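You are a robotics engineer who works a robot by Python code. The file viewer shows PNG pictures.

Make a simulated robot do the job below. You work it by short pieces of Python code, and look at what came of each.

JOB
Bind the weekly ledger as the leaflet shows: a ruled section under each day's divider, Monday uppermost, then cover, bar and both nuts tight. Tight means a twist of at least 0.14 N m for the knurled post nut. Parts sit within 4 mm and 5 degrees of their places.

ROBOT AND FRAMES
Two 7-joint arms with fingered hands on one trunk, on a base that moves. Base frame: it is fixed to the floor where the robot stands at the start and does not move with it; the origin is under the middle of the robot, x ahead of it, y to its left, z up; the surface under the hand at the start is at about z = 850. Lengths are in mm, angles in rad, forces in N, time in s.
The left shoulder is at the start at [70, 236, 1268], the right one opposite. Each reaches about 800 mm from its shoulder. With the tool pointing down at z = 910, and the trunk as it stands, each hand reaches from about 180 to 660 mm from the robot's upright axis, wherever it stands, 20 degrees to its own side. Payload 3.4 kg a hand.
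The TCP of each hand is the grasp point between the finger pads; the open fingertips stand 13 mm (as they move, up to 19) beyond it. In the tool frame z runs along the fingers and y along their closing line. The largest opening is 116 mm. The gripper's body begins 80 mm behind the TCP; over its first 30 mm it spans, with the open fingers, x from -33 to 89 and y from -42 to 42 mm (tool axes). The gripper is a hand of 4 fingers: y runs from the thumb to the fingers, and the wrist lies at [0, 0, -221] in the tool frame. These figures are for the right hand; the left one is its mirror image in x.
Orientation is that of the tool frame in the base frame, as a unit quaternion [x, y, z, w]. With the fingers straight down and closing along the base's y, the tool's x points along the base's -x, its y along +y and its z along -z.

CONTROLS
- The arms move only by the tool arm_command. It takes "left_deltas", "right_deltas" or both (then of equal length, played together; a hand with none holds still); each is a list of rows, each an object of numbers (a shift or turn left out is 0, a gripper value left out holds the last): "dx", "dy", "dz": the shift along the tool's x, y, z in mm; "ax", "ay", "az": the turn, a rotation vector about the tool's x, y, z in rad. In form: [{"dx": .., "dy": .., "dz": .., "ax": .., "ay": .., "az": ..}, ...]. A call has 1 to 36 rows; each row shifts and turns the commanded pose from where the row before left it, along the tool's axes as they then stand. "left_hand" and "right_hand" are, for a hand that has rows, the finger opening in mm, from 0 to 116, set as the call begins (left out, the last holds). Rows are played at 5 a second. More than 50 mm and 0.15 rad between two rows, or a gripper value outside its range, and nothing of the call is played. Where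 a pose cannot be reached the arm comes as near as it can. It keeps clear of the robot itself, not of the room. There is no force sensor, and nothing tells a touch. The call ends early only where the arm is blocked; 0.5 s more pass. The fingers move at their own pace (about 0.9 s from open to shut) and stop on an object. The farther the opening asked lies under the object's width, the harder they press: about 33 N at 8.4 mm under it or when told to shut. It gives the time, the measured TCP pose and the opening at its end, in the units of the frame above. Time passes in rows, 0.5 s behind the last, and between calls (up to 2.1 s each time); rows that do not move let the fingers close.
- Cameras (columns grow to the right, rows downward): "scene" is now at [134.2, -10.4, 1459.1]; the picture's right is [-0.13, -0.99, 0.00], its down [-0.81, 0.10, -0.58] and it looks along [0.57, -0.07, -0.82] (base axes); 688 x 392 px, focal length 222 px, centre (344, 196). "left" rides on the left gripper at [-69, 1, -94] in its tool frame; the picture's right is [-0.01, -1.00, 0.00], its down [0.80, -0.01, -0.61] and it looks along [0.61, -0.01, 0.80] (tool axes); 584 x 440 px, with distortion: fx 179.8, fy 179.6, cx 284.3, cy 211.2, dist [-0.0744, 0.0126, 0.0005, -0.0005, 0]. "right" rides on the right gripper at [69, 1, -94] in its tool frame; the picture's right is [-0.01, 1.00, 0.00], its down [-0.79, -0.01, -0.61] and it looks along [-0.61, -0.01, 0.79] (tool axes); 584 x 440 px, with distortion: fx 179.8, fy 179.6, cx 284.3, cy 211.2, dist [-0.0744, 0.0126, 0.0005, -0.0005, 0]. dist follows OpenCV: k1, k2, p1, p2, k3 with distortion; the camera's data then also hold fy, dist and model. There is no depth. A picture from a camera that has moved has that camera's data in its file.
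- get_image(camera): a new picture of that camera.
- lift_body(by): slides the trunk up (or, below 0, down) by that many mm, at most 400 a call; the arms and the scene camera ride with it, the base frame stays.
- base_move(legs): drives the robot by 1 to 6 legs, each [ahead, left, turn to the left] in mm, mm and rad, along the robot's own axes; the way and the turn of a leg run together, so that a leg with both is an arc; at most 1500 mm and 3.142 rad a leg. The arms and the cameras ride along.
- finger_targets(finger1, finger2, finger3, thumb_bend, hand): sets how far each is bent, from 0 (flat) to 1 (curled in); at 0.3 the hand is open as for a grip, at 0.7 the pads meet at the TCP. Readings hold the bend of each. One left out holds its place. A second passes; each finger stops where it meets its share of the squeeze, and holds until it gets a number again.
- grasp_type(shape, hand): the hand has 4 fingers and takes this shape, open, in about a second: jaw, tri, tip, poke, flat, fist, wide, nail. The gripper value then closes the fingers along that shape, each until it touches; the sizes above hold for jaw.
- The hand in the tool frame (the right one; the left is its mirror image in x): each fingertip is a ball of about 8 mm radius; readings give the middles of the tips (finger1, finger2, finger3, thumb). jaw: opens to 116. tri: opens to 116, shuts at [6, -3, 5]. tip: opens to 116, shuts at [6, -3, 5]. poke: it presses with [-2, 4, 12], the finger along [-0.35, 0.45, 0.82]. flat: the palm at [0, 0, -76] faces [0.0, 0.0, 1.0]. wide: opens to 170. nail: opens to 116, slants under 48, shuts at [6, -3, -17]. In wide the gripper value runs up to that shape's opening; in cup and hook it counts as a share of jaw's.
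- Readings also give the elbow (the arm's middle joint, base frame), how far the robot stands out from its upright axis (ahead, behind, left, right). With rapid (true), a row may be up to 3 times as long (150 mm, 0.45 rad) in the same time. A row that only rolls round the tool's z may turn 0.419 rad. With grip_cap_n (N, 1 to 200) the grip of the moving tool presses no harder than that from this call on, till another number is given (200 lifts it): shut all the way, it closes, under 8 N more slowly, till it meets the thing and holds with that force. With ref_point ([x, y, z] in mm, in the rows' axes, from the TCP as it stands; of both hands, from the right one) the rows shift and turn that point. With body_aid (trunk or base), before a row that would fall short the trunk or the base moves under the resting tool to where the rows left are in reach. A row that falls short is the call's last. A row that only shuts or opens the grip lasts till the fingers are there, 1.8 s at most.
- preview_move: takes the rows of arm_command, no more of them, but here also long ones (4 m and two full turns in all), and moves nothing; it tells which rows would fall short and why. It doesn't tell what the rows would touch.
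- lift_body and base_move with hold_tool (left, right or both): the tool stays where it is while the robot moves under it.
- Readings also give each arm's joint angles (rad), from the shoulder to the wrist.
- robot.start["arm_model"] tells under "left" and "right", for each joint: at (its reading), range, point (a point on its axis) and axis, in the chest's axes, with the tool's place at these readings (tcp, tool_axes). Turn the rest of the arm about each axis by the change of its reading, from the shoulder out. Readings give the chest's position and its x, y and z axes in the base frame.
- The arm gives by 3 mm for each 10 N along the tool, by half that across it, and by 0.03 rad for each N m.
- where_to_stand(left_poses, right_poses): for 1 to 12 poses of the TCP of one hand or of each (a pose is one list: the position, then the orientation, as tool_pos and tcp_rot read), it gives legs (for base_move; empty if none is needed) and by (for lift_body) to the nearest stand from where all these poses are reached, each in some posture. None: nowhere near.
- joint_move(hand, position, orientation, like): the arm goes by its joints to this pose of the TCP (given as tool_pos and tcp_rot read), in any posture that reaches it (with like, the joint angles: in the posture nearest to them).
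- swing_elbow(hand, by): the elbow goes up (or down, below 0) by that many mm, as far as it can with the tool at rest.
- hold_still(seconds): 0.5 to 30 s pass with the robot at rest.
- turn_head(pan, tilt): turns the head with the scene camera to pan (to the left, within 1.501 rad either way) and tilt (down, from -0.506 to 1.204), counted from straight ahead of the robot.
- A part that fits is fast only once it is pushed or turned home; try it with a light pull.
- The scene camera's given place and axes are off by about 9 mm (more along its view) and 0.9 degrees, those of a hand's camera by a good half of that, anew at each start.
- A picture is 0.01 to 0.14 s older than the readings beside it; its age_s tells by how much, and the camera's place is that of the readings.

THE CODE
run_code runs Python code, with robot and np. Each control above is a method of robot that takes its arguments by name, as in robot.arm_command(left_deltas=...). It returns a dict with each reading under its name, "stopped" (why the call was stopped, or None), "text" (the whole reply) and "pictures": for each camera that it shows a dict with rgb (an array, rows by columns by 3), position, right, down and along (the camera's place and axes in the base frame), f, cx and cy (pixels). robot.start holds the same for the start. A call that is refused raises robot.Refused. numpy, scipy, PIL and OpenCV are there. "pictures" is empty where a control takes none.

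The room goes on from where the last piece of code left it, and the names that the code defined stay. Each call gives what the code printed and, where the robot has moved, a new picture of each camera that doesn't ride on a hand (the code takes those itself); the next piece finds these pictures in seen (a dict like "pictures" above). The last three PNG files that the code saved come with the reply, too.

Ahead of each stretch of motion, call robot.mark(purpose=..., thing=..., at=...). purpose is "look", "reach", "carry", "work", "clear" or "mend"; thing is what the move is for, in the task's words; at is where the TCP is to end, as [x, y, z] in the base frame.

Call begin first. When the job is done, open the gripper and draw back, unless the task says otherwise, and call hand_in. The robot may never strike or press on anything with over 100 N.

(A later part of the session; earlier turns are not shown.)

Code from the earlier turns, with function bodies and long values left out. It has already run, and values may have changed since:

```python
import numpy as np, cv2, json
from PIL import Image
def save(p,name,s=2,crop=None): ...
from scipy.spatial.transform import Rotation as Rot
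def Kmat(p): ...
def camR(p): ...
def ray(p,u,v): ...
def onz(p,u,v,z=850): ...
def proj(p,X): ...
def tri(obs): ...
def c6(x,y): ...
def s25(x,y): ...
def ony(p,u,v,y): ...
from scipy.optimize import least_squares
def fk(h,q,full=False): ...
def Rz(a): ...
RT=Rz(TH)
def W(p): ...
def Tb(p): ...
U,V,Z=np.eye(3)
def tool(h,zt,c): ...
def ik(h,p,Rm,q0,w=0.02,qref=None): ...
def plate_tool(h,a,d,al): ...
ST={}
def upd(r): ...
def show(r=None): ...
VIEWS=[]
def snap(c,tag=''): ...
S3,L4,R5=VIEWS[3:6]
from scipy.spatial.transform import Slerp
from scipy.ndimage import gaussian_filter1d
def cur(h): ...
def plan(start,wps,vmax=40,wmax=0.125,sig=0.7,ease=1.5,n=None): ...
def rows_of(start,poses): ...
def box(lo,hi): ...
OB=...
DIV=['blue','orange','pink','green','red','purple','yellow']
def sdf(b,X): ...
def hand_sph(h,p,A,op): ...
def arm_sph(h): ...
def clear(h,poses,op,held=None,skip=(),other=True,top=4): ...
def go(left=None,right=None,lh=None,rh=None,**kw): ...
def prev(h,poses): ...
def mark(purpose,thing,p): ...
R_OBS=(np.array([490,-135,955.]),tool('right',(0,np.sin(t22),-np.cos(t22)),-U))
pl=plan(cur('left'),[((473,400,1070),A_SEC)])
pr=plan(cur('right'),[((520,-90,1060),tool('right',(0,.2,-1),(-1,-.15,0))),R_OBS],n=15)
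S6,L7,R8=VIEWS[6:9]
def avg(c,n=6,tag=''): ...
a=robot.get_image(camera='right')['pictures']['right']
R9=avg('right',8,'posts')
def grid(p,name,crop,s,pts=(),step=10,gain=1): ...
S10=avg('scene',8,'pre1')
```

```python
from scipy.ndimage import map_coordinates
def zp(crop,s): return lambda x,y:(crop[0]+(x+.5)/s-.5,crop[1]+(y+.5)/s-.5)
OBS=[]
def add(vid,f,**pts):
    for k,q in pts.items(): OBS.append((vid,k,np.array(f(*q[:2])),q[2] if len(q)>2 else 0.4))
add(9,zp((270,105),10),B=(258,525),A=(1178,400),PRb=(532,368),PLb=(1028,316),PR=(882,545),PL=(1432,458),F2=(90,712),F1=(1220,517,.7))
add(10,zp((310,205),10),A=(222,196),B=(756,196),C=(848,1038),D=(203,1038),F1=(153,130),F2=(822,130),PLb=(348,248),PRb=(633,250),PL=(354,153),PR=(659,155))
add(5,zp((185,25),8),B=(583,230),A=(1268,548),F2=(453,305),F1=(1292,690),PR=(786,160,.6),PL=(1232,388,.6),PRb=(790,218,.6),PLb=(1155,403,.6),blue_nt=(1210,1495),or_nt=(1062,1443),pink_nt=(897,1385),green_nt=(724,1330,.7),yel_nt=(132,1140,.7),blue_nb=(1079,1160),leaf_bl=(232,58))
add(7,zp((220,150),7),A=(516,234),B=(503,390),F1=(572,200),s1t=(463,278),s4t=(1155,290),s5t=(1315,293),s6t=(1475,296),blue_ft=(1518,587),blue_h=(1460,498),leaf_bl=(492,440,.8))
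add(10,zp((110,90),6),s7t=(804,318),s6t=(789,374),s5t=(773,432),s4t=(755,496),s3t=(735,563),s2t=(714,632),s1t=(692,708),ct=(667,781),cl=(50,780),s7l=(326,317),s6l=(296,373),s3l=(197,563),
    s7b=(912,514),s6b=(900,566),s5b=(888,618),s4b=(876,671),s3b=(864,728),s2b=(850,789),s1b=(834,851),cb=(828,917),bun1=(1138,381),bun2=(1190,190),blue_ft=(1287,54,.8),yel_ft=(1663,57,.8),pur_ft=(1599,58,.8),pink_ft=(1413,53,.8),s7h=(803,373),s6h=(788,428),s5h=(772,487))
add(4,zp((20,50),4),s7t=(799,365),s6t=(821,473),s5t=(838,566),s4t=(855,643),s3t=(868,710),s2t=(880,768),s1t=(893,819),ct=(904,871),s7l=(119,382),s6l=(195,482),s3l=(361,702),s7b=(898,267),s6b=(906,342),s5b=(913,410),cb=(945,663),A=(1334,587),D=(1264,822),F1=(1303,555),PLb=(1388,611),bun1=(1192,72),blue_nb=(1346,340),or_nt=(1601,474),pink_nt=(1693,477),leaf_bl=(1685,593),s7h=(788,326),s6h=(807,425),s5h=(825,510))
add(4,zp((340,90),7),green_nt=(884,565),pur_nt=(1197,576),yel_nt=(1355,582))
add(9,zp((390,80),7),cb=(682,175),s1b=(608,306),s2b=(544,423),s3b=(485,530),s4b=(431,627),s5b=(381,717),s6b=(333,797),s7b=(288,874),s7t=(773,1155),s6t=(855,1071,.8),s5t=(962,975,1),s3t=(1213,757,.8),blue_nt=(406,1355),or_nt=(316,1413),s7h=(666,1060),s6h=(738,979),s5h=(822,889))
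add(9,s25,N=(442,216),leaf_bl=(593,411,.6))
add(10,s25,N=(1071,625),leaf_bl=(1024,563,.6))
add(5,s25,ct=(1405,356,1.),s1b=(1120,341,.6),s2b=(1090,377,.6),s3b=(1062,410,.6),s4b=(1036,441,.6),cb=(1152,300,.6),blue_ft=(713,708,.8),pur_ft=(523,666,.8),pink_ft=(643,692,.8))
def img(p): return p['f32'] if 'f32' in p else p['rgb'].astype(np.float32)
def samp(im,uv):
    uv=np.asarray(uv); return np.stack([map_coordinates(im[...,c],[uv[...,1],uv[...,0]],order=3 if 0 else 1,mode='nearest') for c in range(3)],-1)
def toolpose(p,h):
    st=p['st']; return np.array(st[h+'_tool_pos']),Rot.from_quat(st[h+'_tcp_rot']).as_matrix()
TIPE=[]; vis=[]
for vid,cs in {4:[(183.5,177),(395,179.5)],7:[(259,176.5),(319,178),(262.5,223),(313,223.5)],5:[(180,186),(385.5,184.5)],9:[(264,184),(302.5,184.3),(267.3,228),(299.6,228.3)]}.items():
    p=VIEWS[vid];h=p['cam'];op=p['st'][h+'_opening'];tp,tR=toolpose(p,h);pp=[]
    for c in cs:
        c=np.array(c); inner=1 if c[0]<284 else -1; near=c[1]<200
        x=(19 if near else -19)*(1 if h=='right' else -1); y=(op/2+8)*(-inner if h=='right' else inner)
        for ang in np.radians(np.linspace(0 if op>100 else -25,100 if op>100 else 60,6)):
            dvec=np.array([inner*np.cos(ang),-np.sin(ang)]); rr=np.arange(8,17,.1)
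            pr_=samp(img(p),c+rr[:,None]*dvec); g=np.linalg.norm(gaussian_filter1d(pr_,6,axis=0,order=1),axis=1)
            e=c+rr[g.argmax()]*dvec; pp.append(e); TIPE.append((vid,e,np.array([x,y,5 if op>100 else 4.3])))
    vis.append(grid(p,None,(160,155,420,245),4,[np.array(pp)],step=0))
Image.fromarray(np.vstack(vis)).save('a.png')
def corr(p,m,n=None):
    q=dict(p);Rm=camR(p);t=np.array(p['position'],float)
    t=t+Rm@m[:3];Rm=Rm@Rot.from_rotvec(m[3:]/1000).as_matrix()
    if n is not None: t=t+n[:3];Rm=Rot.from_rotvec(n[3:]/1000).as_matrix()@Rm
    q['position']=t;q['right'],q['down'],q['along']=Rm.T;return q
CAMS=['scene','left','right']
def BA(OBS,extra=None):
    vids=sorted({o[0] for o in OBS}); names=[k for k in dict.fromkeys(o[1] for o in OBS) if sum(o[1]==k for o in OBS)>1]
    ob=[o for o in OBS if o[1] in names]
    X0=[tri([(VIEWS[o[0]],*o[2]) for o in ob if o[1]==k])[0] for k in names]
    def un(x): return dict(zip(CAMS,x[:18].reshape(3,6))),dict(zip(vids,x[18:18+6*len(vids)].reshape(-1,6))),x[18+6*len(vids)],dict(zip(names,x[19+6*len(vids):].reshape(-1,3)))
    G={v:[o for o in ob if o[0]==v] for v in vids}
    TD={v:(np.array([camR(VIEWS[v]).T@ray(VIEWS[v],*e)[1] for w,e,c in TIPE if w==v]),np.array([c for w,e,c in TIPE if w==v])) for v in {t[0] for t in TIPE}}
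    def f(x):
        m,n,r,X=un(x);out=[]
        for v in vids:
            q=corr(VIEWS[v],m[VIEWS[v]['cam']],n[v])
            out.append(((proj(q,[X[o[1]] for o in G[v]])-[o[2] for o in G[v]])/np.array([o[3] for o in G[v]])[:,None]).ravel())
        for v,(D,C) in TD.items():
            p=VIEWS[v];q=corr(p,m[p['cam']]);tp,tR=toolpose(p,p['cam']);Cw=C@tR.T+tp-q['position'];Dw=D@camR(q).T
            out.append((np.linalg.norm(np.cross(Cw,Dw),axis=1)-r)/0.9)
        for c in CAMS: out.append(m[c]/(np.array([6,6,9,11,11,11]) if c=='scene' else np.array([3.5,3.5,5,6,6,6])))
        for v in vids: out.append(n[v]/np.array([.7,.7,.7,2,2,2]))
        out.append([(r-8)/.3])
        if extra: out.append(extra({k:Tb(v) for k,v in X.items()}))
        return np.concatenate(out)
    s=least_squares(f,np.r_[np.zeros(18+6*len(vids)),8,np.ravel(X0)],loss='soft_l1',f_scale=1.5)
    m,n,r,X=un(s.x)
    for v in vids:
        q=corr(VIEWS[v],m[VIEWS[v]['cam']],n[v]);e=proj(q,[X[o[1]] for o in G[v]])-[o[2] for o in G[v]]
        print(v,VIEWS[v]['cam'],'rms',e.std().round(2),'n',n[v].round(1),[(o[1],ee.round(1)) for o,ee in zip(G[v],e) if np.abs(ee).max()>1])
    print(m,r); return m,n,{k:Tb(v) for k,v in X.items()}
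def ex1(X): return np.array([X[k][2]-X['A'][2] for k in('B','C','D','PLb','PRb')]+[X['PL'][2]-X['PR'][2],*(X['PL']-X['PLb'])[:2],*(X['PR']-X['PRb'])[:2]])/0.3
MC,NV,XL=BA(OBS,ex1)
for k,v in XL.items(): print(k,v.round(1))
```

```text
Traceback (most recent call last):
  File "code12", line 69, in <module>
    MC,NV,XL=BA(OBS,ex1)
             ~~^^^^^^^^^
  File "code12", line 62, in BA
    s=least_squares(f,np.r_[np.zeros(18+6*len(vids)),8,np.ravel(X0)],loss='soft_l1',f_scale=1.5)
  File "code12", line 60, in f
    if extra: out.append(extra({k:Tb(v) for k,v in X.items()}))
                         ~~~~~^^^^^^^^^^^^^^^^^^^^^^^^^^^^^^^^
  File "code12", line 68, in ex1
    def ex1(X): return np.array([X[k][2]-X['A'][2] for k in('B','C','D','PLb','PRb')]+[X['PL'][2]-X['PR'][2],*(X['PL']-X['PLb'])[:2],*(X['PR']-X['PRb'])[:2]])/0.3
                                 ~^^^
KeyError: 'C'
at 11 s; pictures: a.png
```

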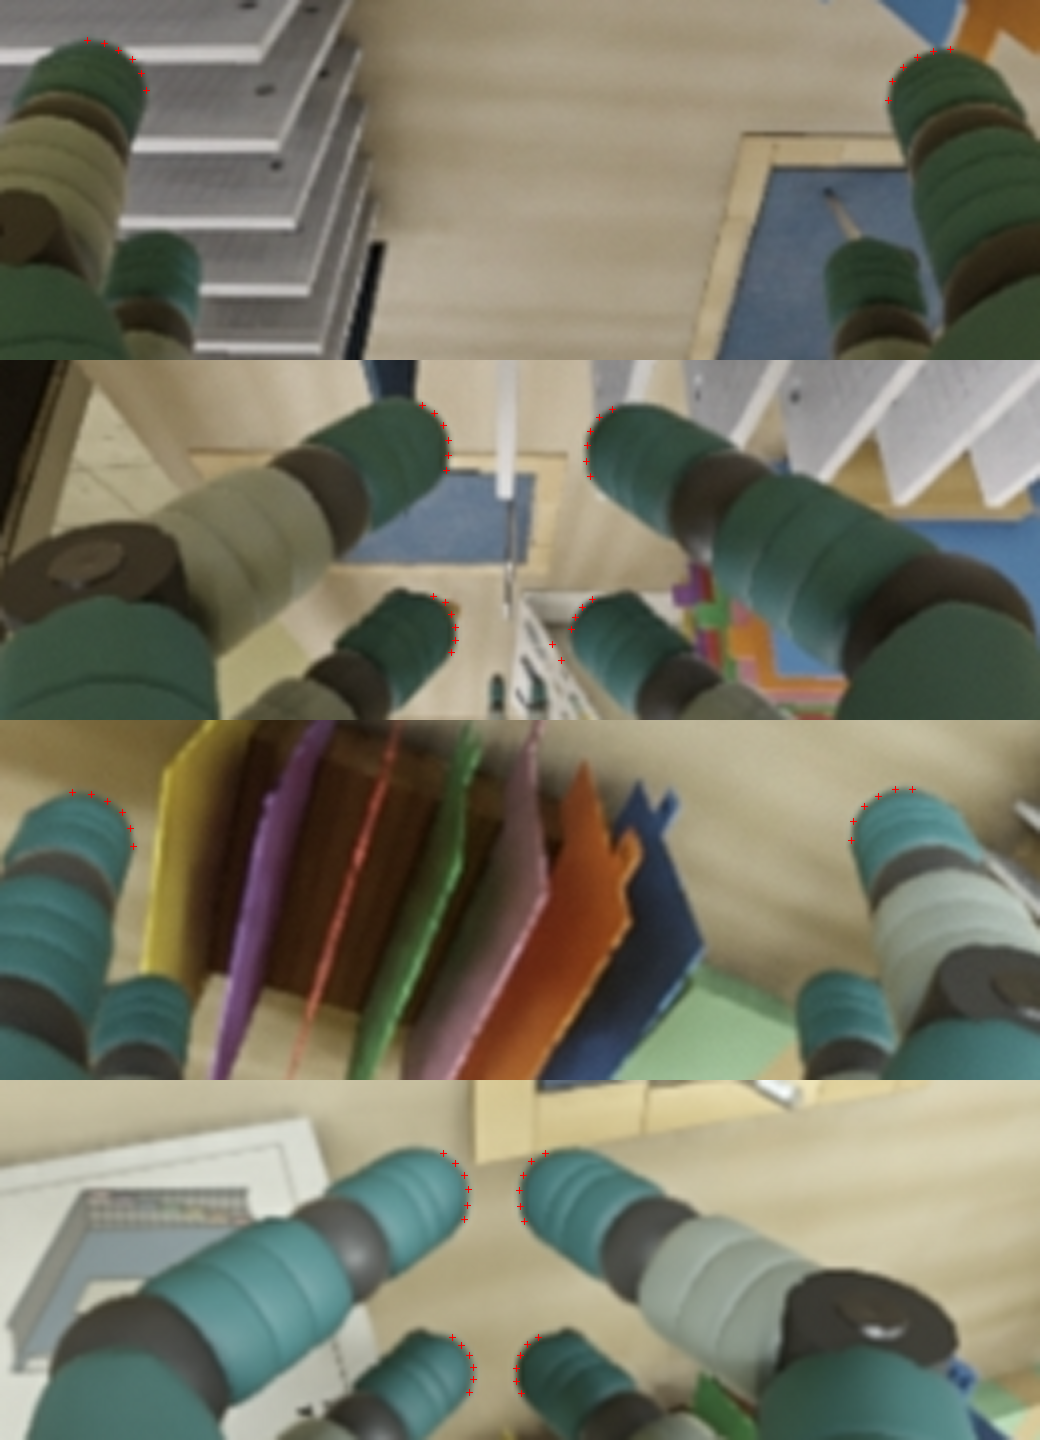

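```python
TIPE=[(v,e,c*[1,(12/11.4 if v==9 else 1),1]) for v,e,c in TIPE if not(v==7 and 290<e[0]<301 and e[1]>215)]
def ex1(X): return np.array([X[k][2]-X['A'][2] for k in('B','D','PLb','PRb')]+[X['PL'][2]-X['PR'][2],*(X['PL']-X['PLb'])[:2],*(X['PR']-X['PRb'])[:2]])/0.3
MC,NV,XL=BA(OBS,ex1)
for k,v in XL.items(): print(k,v.round(1))
```

```text
4 left rms 0.4 n [ 6.6  0.9  1.9  2.2 -1.6 -2.5] [('s4t', array([-0.5, -1.1])), ('s1t', array([0.5, 1. ])), ('s5h', array([-0.1,  1.5]))]
5 right rms 0.85 n [ 1.2  0.3  0.1  2.4 -0.9  1.2] [('ct', array([0.4, 1. ])), ('blue_ft', array([ 0.3, -5.6]))]
7 left rms 1.43 n [ -9.9 -16.5 -14.9  -1.2  -1.3   0.7] [('F1', array([ 1.7, -0.6])), ('s1t', array([ 1.1, -0.2])), ('s4t', array([-5. ,  0.2])), ('s5t', array([-2.1,  0. ]))]
9 right rms 0.47 n [-1.3  0.  -0.   0.4  3.1 -2.5] [('s6t', array([1.5, 1. ])), ('s5t', array([0.5, 2. ])), ('s7h', array([-1.1,  0.4]))]
10 scene rms 0.78 n [ 0.   0.1  0.  -0.1  0.3 -0.3] [('s4t', array([-0.2, -1.1])), ('s1t', array([-0.3,  2. ])), ('blue_ft', array([2. , 5.6])), ('pink_ft', array([-0.5,  1.5]))]
{'scene': array([-8.62, -2.07, -4.19, -9.79, 12.49,  4.23]), 'left': array([-1.65, -1.46,  2.18, -9.89, -4.69,  4.6 ]), 'right': array([ 0.15, -3.13, -4.43,  8.5 ,  6.06,  5.64])} 8.057473019636674
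B [492.2 -78.1 852.6]
A [492.6  76.1 852.7]
PRb [477.  -41.3 852.7]
PLb [477.7  40.1 852.8]
PR [477.1 -41.3 916.5]
PL [477.8  40.1 916.5]
F2 [513.3 -99.9 851. ]
F1 [514.4  97.1 851.1]
D [274.7  79.2 852.7]
blue_nt [ 636.5  102.  1003.1]
or_nt [ 635.6   70.1 1003.7]
pink_nt [ 635.1   37.9 1003. ]
green_nt [ 634.6    5.9 1004.1]
yel_nt [ 633.6  -92.2 1004.5]
blue_nb [635.  102.4 854. ]
leaf_bl [ 489.5 -148.6  851.5]
s1t [ 468.6  311.1 1004.6]
s4t [ 572.9  310.3 1006. ]
s5t [ 603.7  310.2 1006. ]
s6t [ 635.3  309.4 1005.3]
blue_ft [826.6  94.2 999.6]
s7t [ 666.9  309.7 1003.7]
s3t [ 537.8  310.9 1004.7]
s2t [ 505.9  311.2 1005.6]
ct [ 441.2  309.8 1010.3]
s7l [ 668.9  521.6 1003.2]
s6l [ 636.3  521.8 1003.7]
s3l [ 539.1  522.7 1004.1]
s7b [665.9 310.  852.8]
s6b [632.9 310.4 853.1]
s5b [600.5 310.6 854.2]
s4b [569.1 311.2 854.4]
s3b [536.8 311.  854.9]
s2b [504.4 311.7 855. ]
s1b [472.4 312.9 854.8]
cb [439.6 309.7 856.8]
bun1 [736.4 189.3 878.5]
pur_ft [866.9 -63.2 985.4]
pink_ft [ 844.4   37.2 1001.2]
s7h [667.6 324.3 967.8]
s6h [634.8 324.6 968.1]
s5h [601.4 324.6 968.9]
N [ 414.4 -186.2  858.2]
at 11 s; pictures: none, as the robot has not moved
```

```python
ren={'s4t':'s5t','s5t':'s6t','s6t':'s7t'}
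OBS=[(v,ren.get(k,k) if v==7 else k,q,s) for v,k,q,s in OBS]
MC,NV,XL=BA(OBS,ex1)
for k,v in XL.items(): print(k,v.round(1))
```

```text
4 left rms 0.31 n [-0.1  0.1  0.  -0.9 -0.9 -0.4] [('s5h', array([-0.1,  1.5]))]
5 right rms 0.31 n [ 0.4  0.5 -0.4  0.8 -1.   1.5] []
7 left rms 0.15 n [ 0.1 -0.1  0.3 -1.1  1.  -0.1] []
9 right rms 0.35 n [-0.3 -0.6  0.1  0.5  1.5 -1. ] [('s6t', array([1. , 0.2])), ('s7h', array([-1.1,  0.4]))]
10 scene rms 0.25 n [ 0.   0.  -0.  -0.1  0.2 -0.1] [('pink_ft', array([-0.4,  1.2]))]
{'scene': array([-3.7 ,  1.65,  1.69, -3.78,  7.1 , -1.14]), 'left': array([-1.01, -0.46,  0.76, -3.39, -6.71, -3.69]), 'right': array([-0.17, -3.5 , -4.03,  4.61,  9.34, -0.39])} 7.980833043946361
B [493.7 -78.6 854. ]
A [493.2  74.3 854.1]
PRb [478.1 -42.2 854.1]
PLb [478.2  38.4 854.2]
PR [478.1 -42.2 917.5]
PL [478.2  38.4 917.5]
F2 [ 514.7 -100.1  852.5]
F1 [514.6  95.5 852. ]
D [277.7  75.3 854.1]
blue_nt [ 634.6  101.  1004.5]
or_nt [ 633.7   69.  1005.4]
pink_nt [ 633.5   37.4 1004.8]
green_nt [ 633.2    5.8 1005.7]
yel_nt [ 632.8  -91.1 1005.5]
blue_nb [633.7 100.9 857.4]
leaf_bl [ 491.5 -148.6  852.8]
s1t [ 470.6  305.5 1005.9]
s5t [ 598.3  305.5 1006. ]
s6t [ 630.3  305.1 1005.5]
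s7t [ 662.4  305.4 1005.5]
blue_ft [ 841.5  100.8 1004.8]
s4t [ 566.7  305.2 1006.1]
s3t [ 534.7  305.7 1005.5]
s2t [ 503.1  305.8 1006.3]
ct [ 439.4  303.8 1010.7]
s7l [ 662.8  515.2 1005.5]
s6l [ 630.6  515.1 1005.8]
s3l [ 534.4  515.1 1005.7]
s7b [662.5 306.2 856. ]
s6b [629.8 306.4 856.1]
s5b [597.8 306.3 856.9]
s4b [567.  307.  856.8]
s3b [535.  306.6 857.1]
s2b [503.  307.1 856.9]
s1b [471.3 308.1 856.6]
cb [438.8 304.4 858.4]
bun1 [732.9 187.2 881.5]
pur_ft [853.3 -59.9 995. ]
pink_ft [ 837.7   37.6 1005.6]
s7h [663.2 320.  969.8]
s6h [630.7 320.1 970. ]
s5h [597.7 319.8 970.5]
N [ 417.1 -186.4  858.7]
at 11 s; pictures: none, as the robot has not moved
```

```python
def C(p,n=None):
    q=corr(p,MC[p['cam']],NV.get(p['id']) if n is None else n)
    q['position']=RT.T@q['position']
    for k in('right','down','along'): q[k]=RT.T@q[k]
    return q
def intool(p):
    q=corr(p,MC[p['cam']]);tp,tR=toolpose(p,p['cam'])
    q['position']=tR.T@(q['position']-tp)
    for k in('right','down','along'): q[k]=tR.T@q[k]
    return q
def onx(p,u,v,x):
    o,d=ray(p,u,v); return o+d*(x-o[0])/d[0]
q=intool(L7); print(q['position'],q['along'],q['right'])
f=zp((220,150),7)
for n,uv in dict(tip=f(694,198),dip=f(838,288),pip=f(1228,535),pip_out=f(1392,505),dip_out=f(925,235),mid_out=f(1215,365),pipL_out=s25(398,545),base=s25(1015,830),base_out=s25(1130,860),prox_out=s25(1115,790)).items(): print(n,onx(q,*uv,-19).round(1))
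q=intool(R9)
for n,uv in dict(tip=(302.5,184.3),dip=s25(808,490),pip=s25(935,565),pip_out=s25(998,548),pip_out2=s25(435,565),dip2=s25(612,493)).items(): print(n,onx(q,*uv,19).round(1))
# thickness of section 1 in L7
q=C(L7)
for row in (20,60,100,140,180):
    pr_=img(L7)[row-2:row+3,270:305].mean(0)[:,2]; g=np.gradient(gaussian_filter1d(np.interp(np.arange(0,34,.1),np.arange(35),pr_),5))
    a,b=270+g.argmax()*.1,270+g.argmin()*.1
    A_,B_=onz(q,a,row,1005.7),onz(q,b,row,1005.7); print(row,A_.round(1),B_.round(1))
for n,uv in dict(rk=s25(668,277),rk2=s25(768,277)).items(): print(n,[onz(q,*uv,z).round(1) for z in(890,900)])
q4=C(L4);q10=C(S10);q9=C(R9)
print('rack front top right',tri([(q10,*zp((110,90),6)(706,896)),(q9,*zp((390,80),7)(968,172))]),tri([(q10,*zp((110,90),6)(706,920)),(q9,*zp((390,80),7)(1008,115))]))
```

```text
[-68.66   2.98 -92.21] [ 0.61 -0.    0.79] [-0.01 -1.    0.  ]
tip [-19.  -17.8   5.5]
dip [-19.  -26.7  -9.2]
pip [-19.  -44.1 -37.3]
pip_out [-19.  -56.5 -34.4]
dip_out [-19.  -36.2  -0.4]
mid_out [-19.  -52.2 -19. ]
pipL_out [-19.   58.3 -33.3]
base [-19. -28. -77.]
base_out [-19.  -38.3 -80.1]
prox_out [-19.  -41.3 -73.6]
tip [19.  12.1  2.4]
dip [ 19.   22.4 -11. ]
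pip [ 19.   41.1 -36.6]
pip_out [ 19.   55.7 -32. ]
pip_out2 [ 19.  -50.4 -35.5]
dip2 [ 19.  -21.4 -11.6]
20 [ 468.7  466.6 1005.7] [ 473.8  466.6 1005.7]
60 [ 468.5  449.4 1005.7] [ 473.7  449.4 1005.7]
100 [ 468.6  425.3 1005.7] [ 473.6  425.4 1005.7]
140 [ 468.5  389.1 1005.7] [ 473.1  389.2 1005.7]
180 [ 454.   326.8 1005.7] [ 472.9  327.1 1005.7]
rk [array([442.9, 328.3, 890. ]), array([444.1, 336. , 900. ])]
rk2 [array([499.8, 329.1, 890. ]), array([498.4, 336.7, 900. ])]
rack front top right (array([435.  , 339.56, 898.16]), [array([-0. ,  0.1]), array([-0. ,  0.1])]) (array([423.91, 336.5 , 898.71]), [array([-0. ,  0.2]), array([-0.1,  0.4])])
at 11 s; pictures: none, as the robot has not moved
```

```python
p,A=cur('right'); w=p-221*A[:,2]
ch=Tb(ST['chest position']); CA=RT.T@np.array(ST['chest axes']).T
pts=fk('right',ST['right_joint angles'],True)[2]@CA.T+ch
print(w,pts[5],pts[3])
ax=np.cross(pts[5]-pts[3],A[:,2]);ax/=np.linalg.norm(ax);e1=A[:,2];e2=np.cross(ax,e1)
t=np.linspace(0,6.28,60)
cs=[proj(q10,w+s*ax+37*(np.outer(np.cos(t),e1)+np.outer(np.sin(t),e2))) for s in(-33,33)]
e3=np.cross(A[:,2],U);e3/=np.linalg.norm(e3)
cs.append(proj(q10,p-150*A[:,2]+32*(np.outer(np.cos(t),U)+np.outer(np.sin(t),e3))))
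grid(S10,'a.png',(395,115,600,245),8,cs)
```

```text
[ 487.92 -216.74 1160.1 ] [ 484.65 -216.78 1162.9 ] [ 290.27 -445.23 1217.56]
at 11 s; pictures: a.png
```

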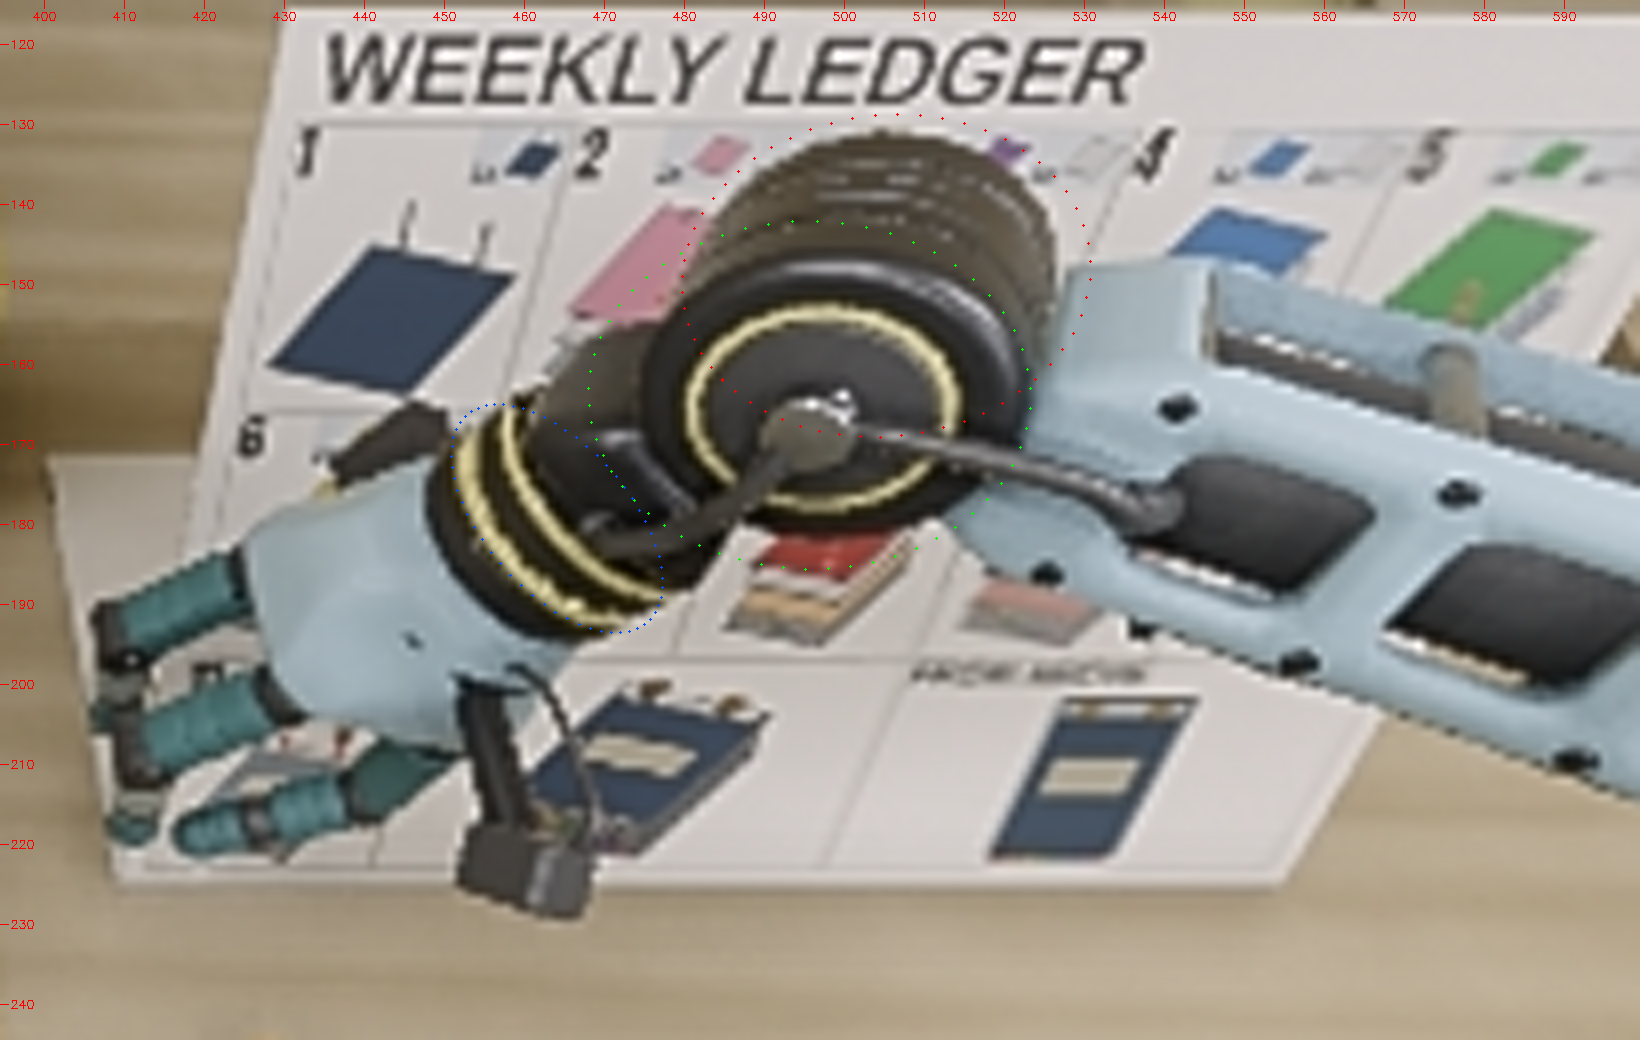

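```python
def hand_sph(h,p,A,op):
    sx=1 if h=='right' else -1
    S_=[(0,0,-98,42),(0,0,-140,34),(0,0,-175,34),(0,0,-221,46),(sx*73,0,-98,20),(sx*45,0,-115,15),(-sx*35,0,-125,12),(-sx*30,0,-100,12)]
    yt=op/2+8; yp=np.interp(op,[0,8,20,116],[37,40,44,66]); zp_=np.interp(op,[0,20,116],[-35,-37.5,-42])
    for x in(-19,19):
        for sg in(-1,1):
            for t in np.linspace(0,1,9): S_.append((x,sg*(yt+t*(yp-yt)),4.5+t*(zp_-4.5),np.interp(t,[0,.35,.8,1],[8,8.5,9.5,13])))
            S_.append((x,sg*(yp+28)/2,-58,11))
    S_=np.array(S_,float); return S_[:,:3]@A.T+p,S_[:,3]
OB.update({'frame':box((256,-101,850),(516,97,854.5)),'postL':box((475.5,36,850),(480.5,41,917.5)),'postR':box((475.5,-44.5,850),(480.5,-39.5,917.5)),
 'srack':box((420,334,850),(684,486,898.5)),'drack':box((660,-110,850),(815,120,898.5)),'cover':box((438,303,856),(440.8,520,1010.7)),'bundle':box((728,150,850),(905,385,884))})
SU=[470.9+31.95*i for i in range(7)]
for i in range(7): OB['s%d'%(i+1)]=box((SU[i]-2.5,305.5,856.5),(SU[i]+2.5,515.2,1005.7))
DV={nm:101.1-32.0*i for i,nm in enumerate(DIV)}
for nm,v in DV.items(): OB[nm]=box((618,v-.7,856.5),(842,v+.7,1005.5))
mark('reach','first ruled section',(471,430,1030))
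r=robot.base_move(legs=[[30,-70,0]],hold_tool='both'); show(r); print(ST['robot x, y, heading'],Tb(ST['chest position']))
A_SEC=plate_tool('left',-V,-Z,0.)
pl=plan(cur('left'),[((471,428,1028),A_SEC)])
print(clear('left',pl,12)); print(prev('left',pl))
```

```text
stopped None t 13.4
left [ 472.   398.5 1072. ] z [ 0.   -0.5  -0.87] y [-1. -0. -0.] open 20.5 q [1.112, 1.915, -1.241, 1.88, -0.935, 1.45, -0.086] elb [ 170.  475. 1310.]
right [ 488.2 -134.3  954.5] z [ 0.    0.37 -0.93] y [-0.01  0.93  0.37] open 6.8 q [1.021, 1.079, -1.401, 2.307, -1.834, 1.148, 2.752] elb [ 358. -492. 1191.]
[134.7, -81.1, -0.377] [ 156.14  -28.03 1268.8 ]
[(('hand', 'cover'), (12.6, 5)), (('hand', 's1'), (13.1, 5)), (('hand', 's2'), (15.5, 5)), (('hand', 's3'), (40.9, 5))]
every row is in reach
left fingertips at the last pose, as now bent (base frame): [[585.0, 250.0, 1023.0], [571.0, 215.0, 1023.0], [604.0, 202.0, 1023.0], [618.0, 237.0, 1024.0]]
at 13 s; pictures: scene
```

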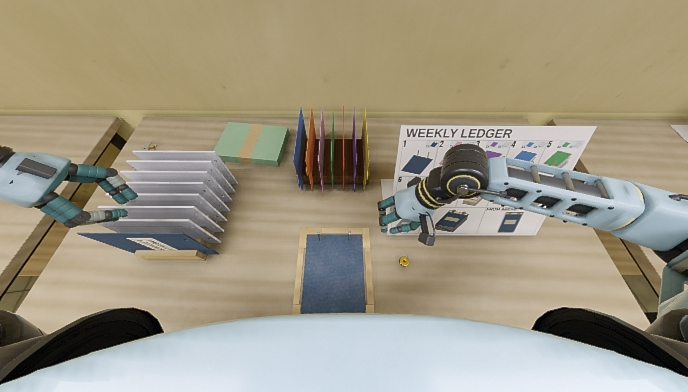

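```python
go(left=pl,lh=11)
Lp=avg('left',3,'pre s1'); Sp=avg('scene',6,'pre s1'); Rp=avg('right',4,'pre s1')
print(Lp['id'],Sp['id'],Rp['id'])
def edge_strip(p,rows,z,c0=286,half=22,bright=True):
    q=C(p);out=[]
    for row in rows:
        pr_=img(p)[row-2:row+3,c0-half:c0+half].mean(0).mean(1); xs=np.arange(0,2*half-1,.1)
        g=np.gradient(gaussian_filter1d(np.interp(xs,np.arange(2*half),pr_),6))
        a,b=c0-half+xs[g.argmax()],c0-half+xs[g.argmin()]
        out.append((onz(q,a,row,z),onz(q,b,row,z)))
    return np.array(out)
e=edge_strip(Lp,(20,50,80,110),1005.7); print(e.reshape(-1,6)); print(cur('left')[0])
names=['A','B','D','PL','PR','N','s1t','s7t','ct','s7l','cb','leaf_bl','blue_nt']
X=np.array([XL[k] for k in names])
grid(Lp,'a.png',(140,0,440,300),4,[proj(C(Lp),[XL['s1t'],XL['s2t'],XL['ct']])],step=20)
grid(Sp,'b.png',(60,100,420,320),5,[proj(C(Sp),X)],step=20)
grid(Rp,'c.png',(150,60,450,200),5,[proj(C(Rp),X)],step=20)
```

```text
left err [ 0.7 -0.7  0.4] [0.   0.   0.06] open 11.1 q [0.977, 1.916, -1.154, 2.138, -1.487, 1.344, 0.257]
rows 6 t 15.2 stopped None
11 12 13
[[ 466.75  521.12 1005.7   462.38  521.09 1005.7 ]
 [ 468.51  509.83 1005.7   473.22  509.89 1005.7 ]
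 [ 468.1   496.97 1005.7   473.46  497.05 1005.7 ]
 [ 468.02  482.28 1005.7   473.35  482.35 1005.7 ]]
[ 471.71  427.32 1028.4 ]
at 15 s; pictures: scene, a.png, b.png, c.png
```

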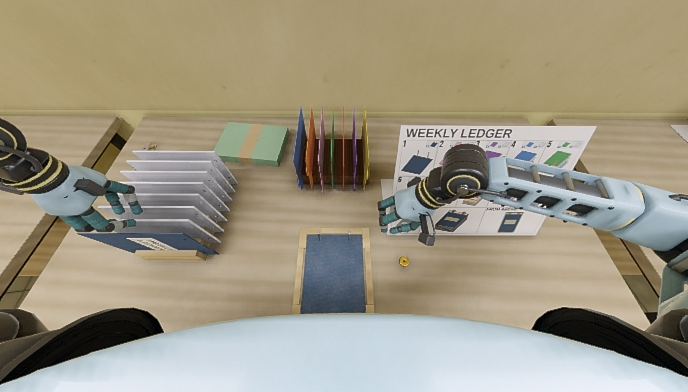

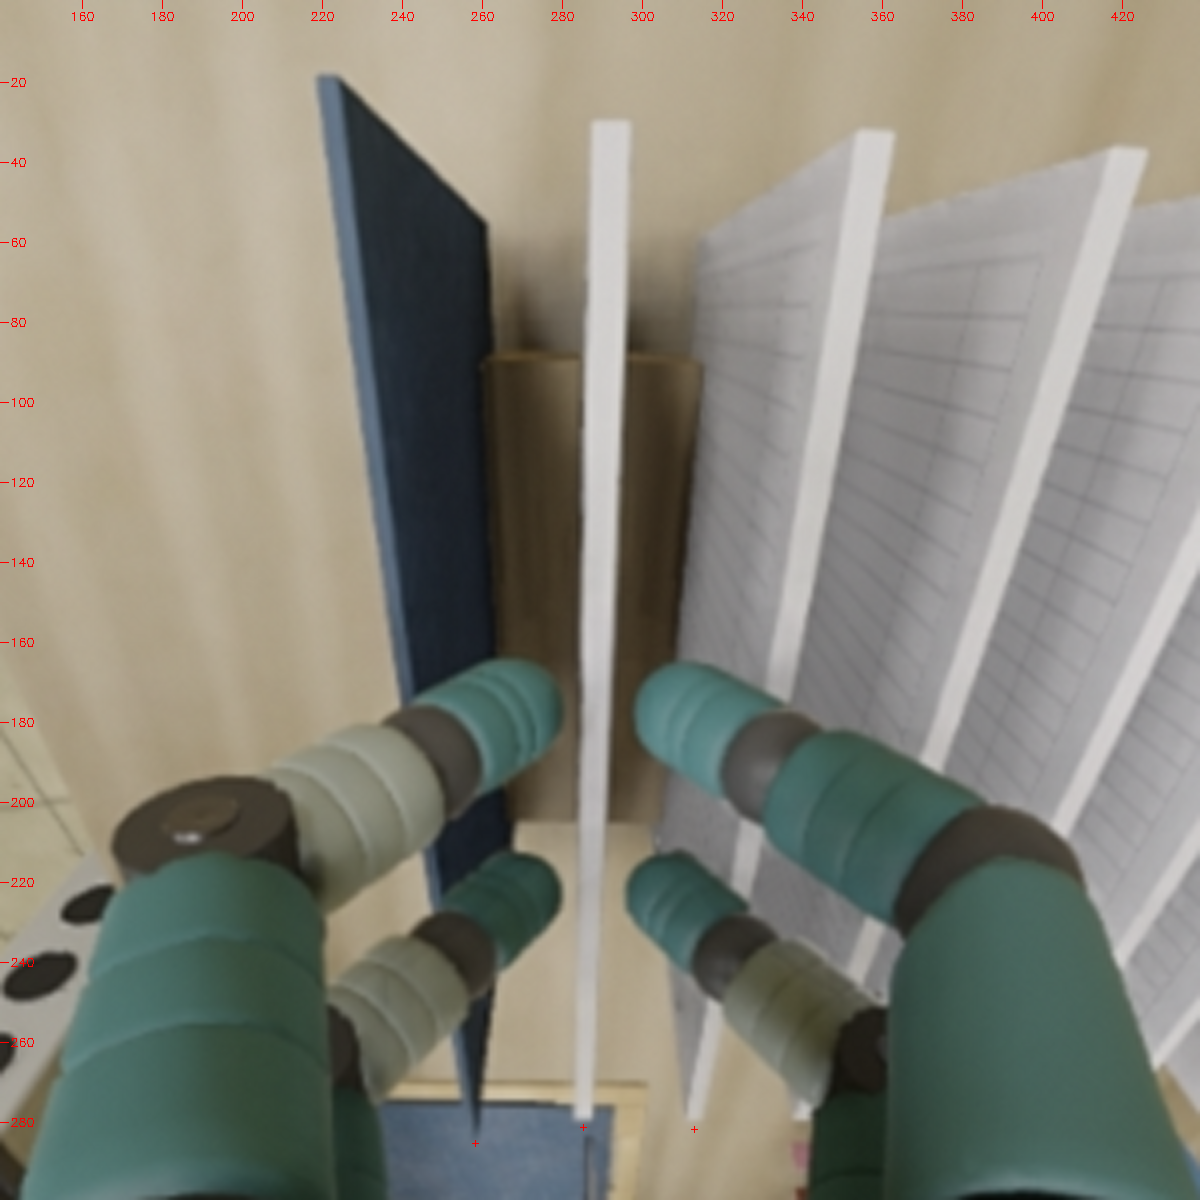

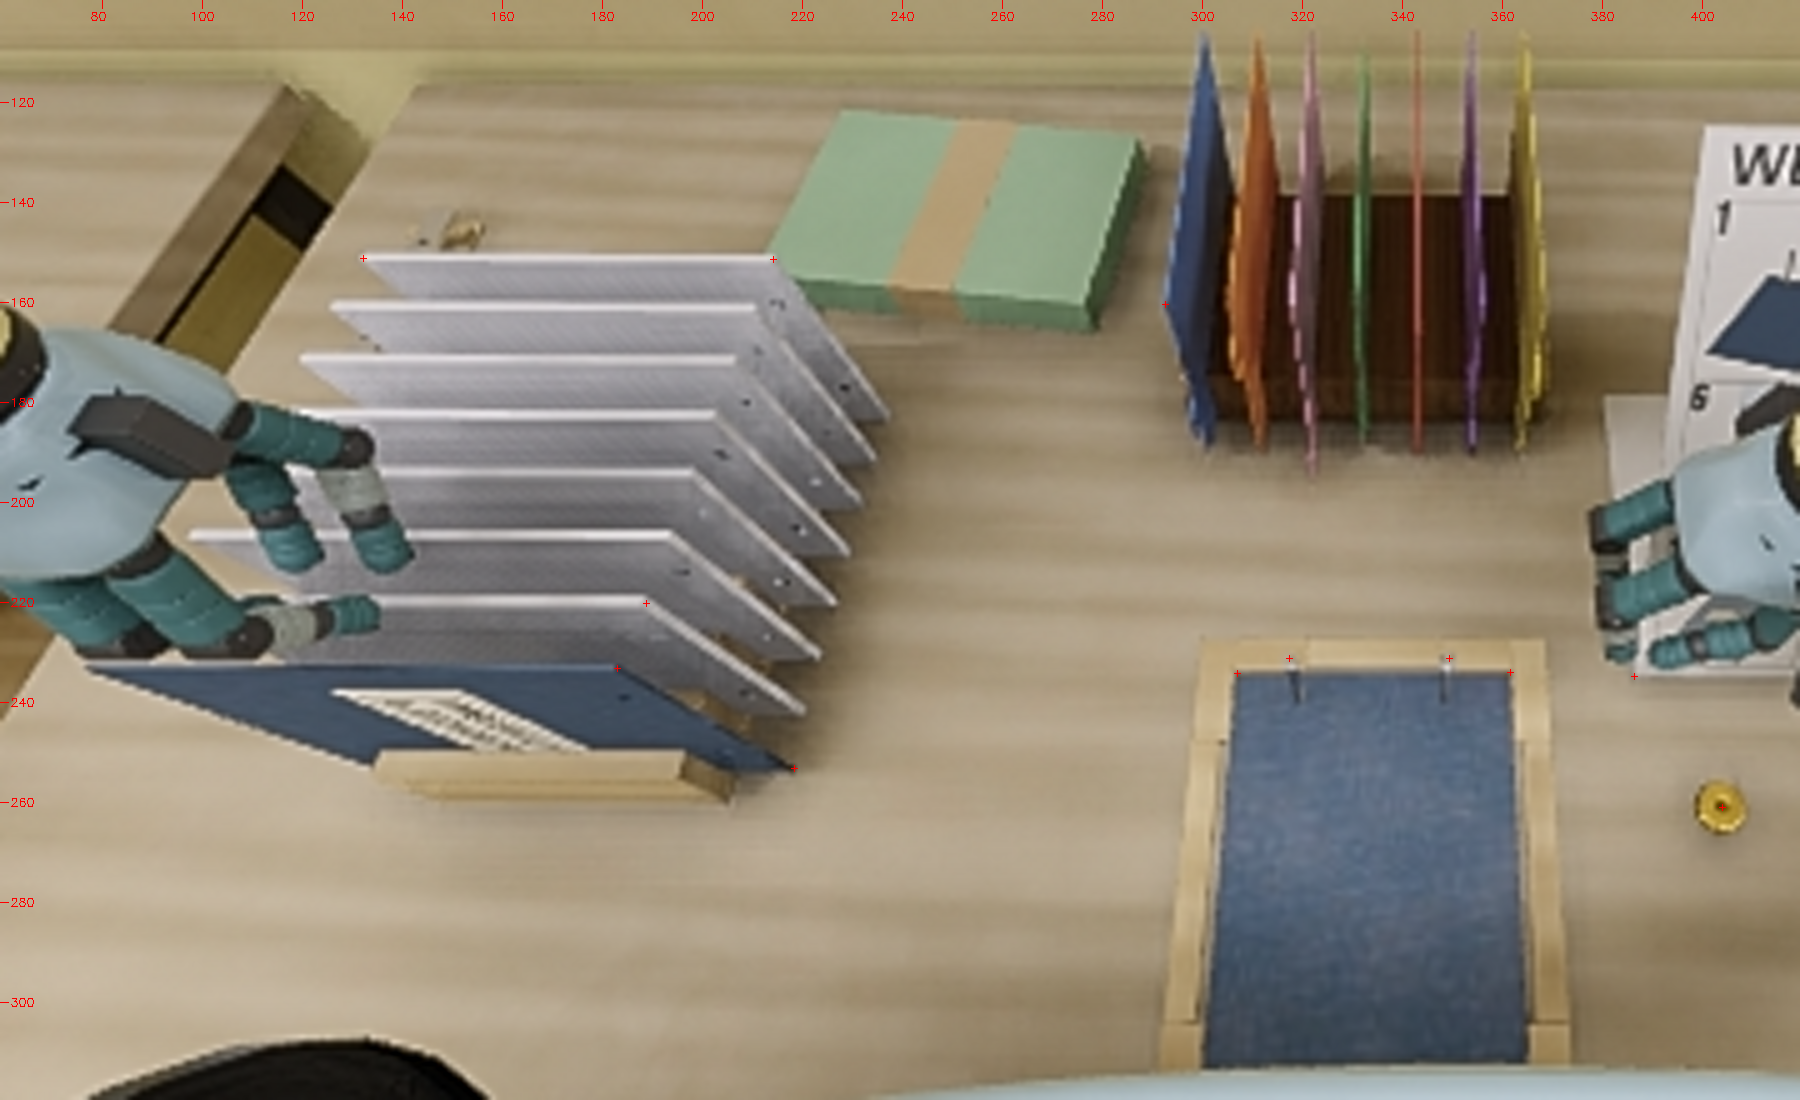

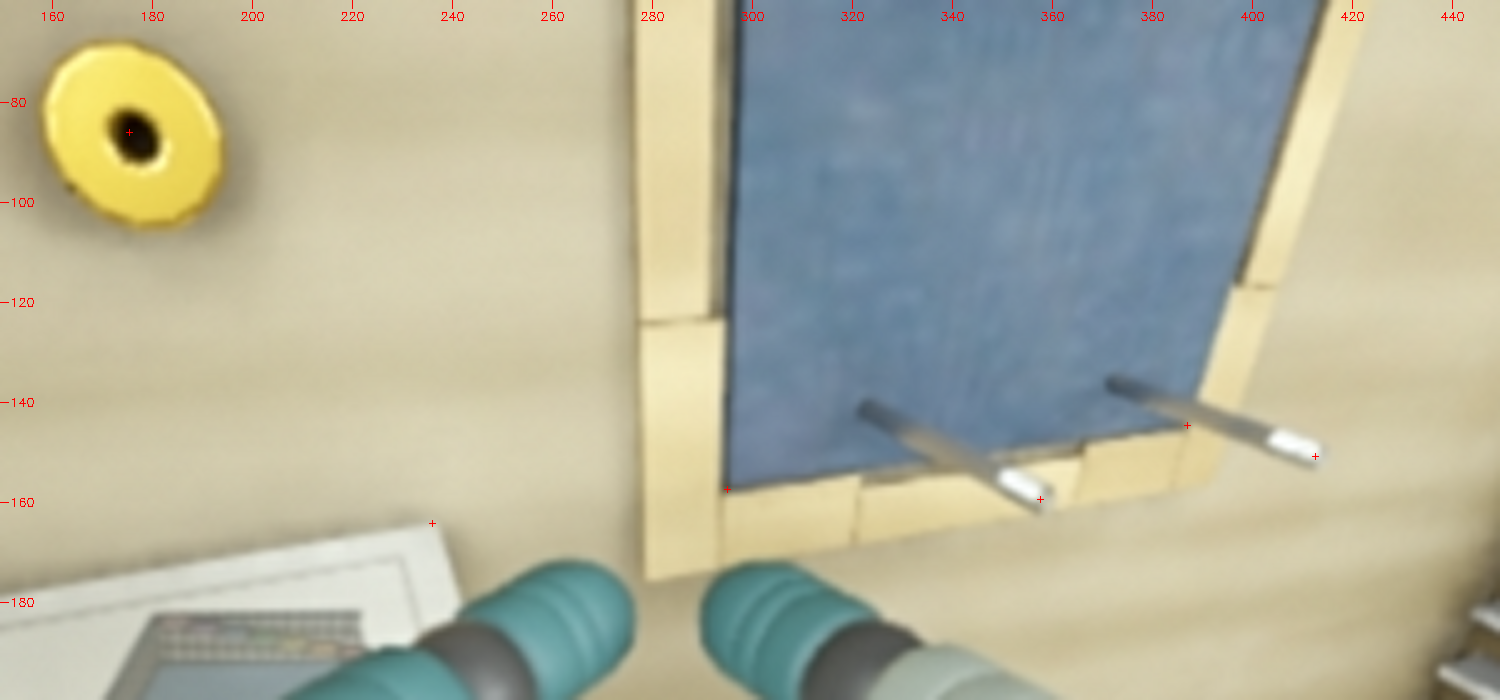

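```python
q=C(Lp);f=zp((140,0),4)
for z in(1004,1005.7,1007.5):
    a,b,c,d=onz(q,*f(611,121),z),onz(q,*f(583,1119),z),onz(q,*f(876,130),z),onz(q,*f(1129,147),z); print(z,a,b,a[1]-b[1],c,d)
print(ST['left_fingertips'])
print(clear('left',[(np.array([471,428,z]),A_SEC) for z in(1003.5,)],11))
# plan of the carry
def plate_pts(a0,a1,w,t=2.5,top=0):
    """plate outline in the left tool frame for alpha=0: a along +x, depth along z"""
    P_=[(x,y,z) for x in np.linspace(a0,a1,22) for z in np.linspace(top,top+w,16) for y in(-t,t)]
    return np.array(P_,float)
print(A_SEC)
HS=plate_pts(-87,122.5,149,2.5,-2.5)
A_PL=plate_tool('left',U,-V,0.)
def Rv(v): return Rot.from_rotvec(np.radians(v)).as_matrix()
st=(np.array([471,428,1003.5]),A_SEC)
def mixR(A,B,t): return Slerp([0,1],Rot.from_matrix([A,B]))(t).as_matrix()
wps=[((471,428,1062),A_SEC,18),((471,225,1085),A_SEC),((455,140,1075),mixR(A_SEC,A_PL,.35)),((390,85,1010),mixR(A_SEC,A_PL,.8)),((370,70,945),A_PL)]
pl=plan(st,wps); print(len(pl),clear('left',pl[3:],5,HS,skip=('s1',),top=7))
ch=Tb(ST['chest position']); qq=np.array(ST['left_joint angles'])
for p,A in pl[::2]:
    qq,e,er=ik('left',p-ch,A,qq); pts=fk('left',qq,True)[2]+ch; print(p.round(),qq,round(e,1),round(er,2),pts[3].round(),pts[5].round())
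print(prev('left',[st]+pl))
```

```text
1004 [ 470.92  517.9  1004.  ] [ 470.44  306.61 1004.  ] 211.28814087693092 [ 503.09  517.99 1004.  ] [ 535.04  517.98 1004.  ]
1005.7 [ 470.88  517.6  1005.7 ] [ 470.41  309.39 1005.7 ] 208.21593406287172 [ 502.58  517.69 1005.7 ] [ 534.07  517.68 1005.7 ]
1007.5 [ 470.84  517.29 1007.5 ] [ 470.38  312.33 1007.5 ] 204.96300920092688 [ 502.05  517.38 1007.5 ] [ 533.04  517.37 1007.5 ]
[[-19.2, 12.7, 4.2], [19.6, 13.2, 4.8], [18.6, -13.3, 5.3], [-18.8, -12.9, 3.3]]
[(('hand', 'cover'), (-1.2, 0)), (('hand', 's2'), (1.3, 0)), (('hand', 's1'), (2.9, 0)), (('hand', 's3'), (26.7, 0))]
[[-0. -1. -0.]
 [-1.  0. -0.]
 [-0.  0. -1.]]
27 [(('hand', 'cover'), (-17.9, 20)), (('held', 'srack'), (12.7, 0)), (('held', 'other'), (14.7, 18)), (('held', 'cover'), (15.6, 6)), (('held', 'postL'), (25.1, 23)), (('held', 'postR'), (25.2, 23)), (('held', 's2'), (26.8, 0))]
[ 471.  428. 1009.] [ 0.95  1.88 -1.19  2.11 -1.53  1.3   0.26] 0.0 0.0 [ 181.  477. 1311.] [ 471.  428. 1231.]
[ 471.  427. 1043.] [ 0.99  1.9  -1.12  2.13 -1.47  1.39  0.25] 0.0 0.0 [ 174.  475. 1315.] [ 471.  427. 1264.]
[ 471.  390. 1066.] [ 1.02  1.87 -1.04  2.22 -1.45  1.48  0.38] 0.0 0.0 [ 180.  476. 1312.] [ 471.  390. 1287.]
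[ 471.  313. 1075.] [ 1.05  1.71 -0.97  2.37 -1.46  1.58  0.68] 0.0 0.0 [ 218.  482. 1290.] [ 471.  313. 1296.]
[ 471.  239. 1083.] [ 1.11  1.43 -0.96  2.43 -1.47  1.72  1.  ] 0.0 0.0 [ 284.  476. 1257.] [ 473.  242. 1304.]
[ 466.  200. 1082.] [ 1.11  1.32 -0.97  2.37 -1.37  1.7   1.17] 0.0 0.0 [ 310.  467. 1244.] [ 492.  229. 1300.]
[ 461.  171. 1079.] [ 1.07  1.3  -0.98  2.3  -1.24  1.61  1.27] 0.0 0.0 [ 315.  465. 1236.] [ 510.  236. 1285.]
[ 454.  144. 1074.] [ 1.    1.3  -1.    2.26 -1.13  1.48  1.33] 0.0 0.0 [ 311.  465. 1231.] [ 520.  245. 1260.]
[ 440.  127. 1060.] [ 0.9   1.38 -1.04  2.26 -1.01  1.31  1.32] 0.0 0.0 [ 291.  472. 1232.] [ 513.  263. 1219.]
[ 423.  113. 1043.] [ 0.78  1.45 -1.11  2.26 -0.87  1.13  1.24] 0.0 0.0 [ 272.  476. 1236.] [ 495.  279. 1170.]
[ 406.   98. 1026.] [ 0.65  1.49 -1.2   2.26 -0.69  0.97  1.1 ] 0.0 0.0 [ 260.  478. 1237.] [ 468.  290. 1118.]
[ 390.   85. 1005.] [ 0.51  1.48 -1.28  2.22 -0.47  0.86  0.89] 0.0 0.0 [ 255.  478. 1227.] [ 434.  295. 1060.]
[377.  76. 969.] [ 0.33  1.37 -1.33  2.09 -0.23  0.84  0.63] 0.0 0.0 [ 255.  471. 1195.] [396. 295. 989.]
[370.  70. 945.] [ 0.22  1.28 -1.34  1.98 -0.08  0.88  0.5 ] 0.0 0.0 [ 252.  462. 1168.] [370. 291. 945.]
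every row is in reach
left fingertips at the last pose, as now bent (base frame): [[349.0, -66.0, 957.0], [384.0, -80.0, 957.0], [384.0, -80.0, 930.0], [349.0, -65.0, 931.0]]
at 15 s; pictures: scene
```

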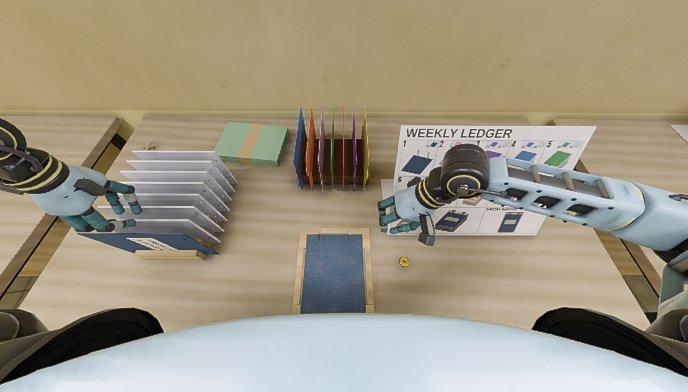

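```python
G=np.array([470.9,428,1002.6])
mark('reach','first ruled section',G)
go(left=plan(cur('left'),[(G,A_SEC,12)]))
L1=avg('left',2,'at s1')
go(left=[cur('left')],lh=0)
print(ST['left_fingertips'],ST['left_bend'],cur('left')[0])
L2=avg('left',2,'gripped s1')
Image.fromarray(np.hstack([grid(L1,None,(190,0,390,320),4,step=20),grid(L2,None,(190,0,390,320),4,step=20)])).save('a.png')
```

```text
left err [-0.5  1.1 -0.6] [-0.03  0.16 -0.01] open 11.1 q [0.939, 1.901, -1.203, 2.128, -1.531, 1.271, 0.262]
rows 4 t 16.3 stopped None
left err [-2.1  0.1 -0.3] [0.   0.   0.06] open 2.6 q [0.939, 1.901, -1.204, 2.129, -1.532, 1.267, 0.264]
rows 1 t 17.6 stopped None
[[-19.1, 6.7, 3.7], [19.1, 6.4, 3.8], [19.1, -7.0, 4.0], [-18.6, -7.7, 3.1]] [0.71, 0.71, 0.71, 0.69] [ 468.29  429.19 1001.7 ]
at 18 s; pictures: scene, a.png
```

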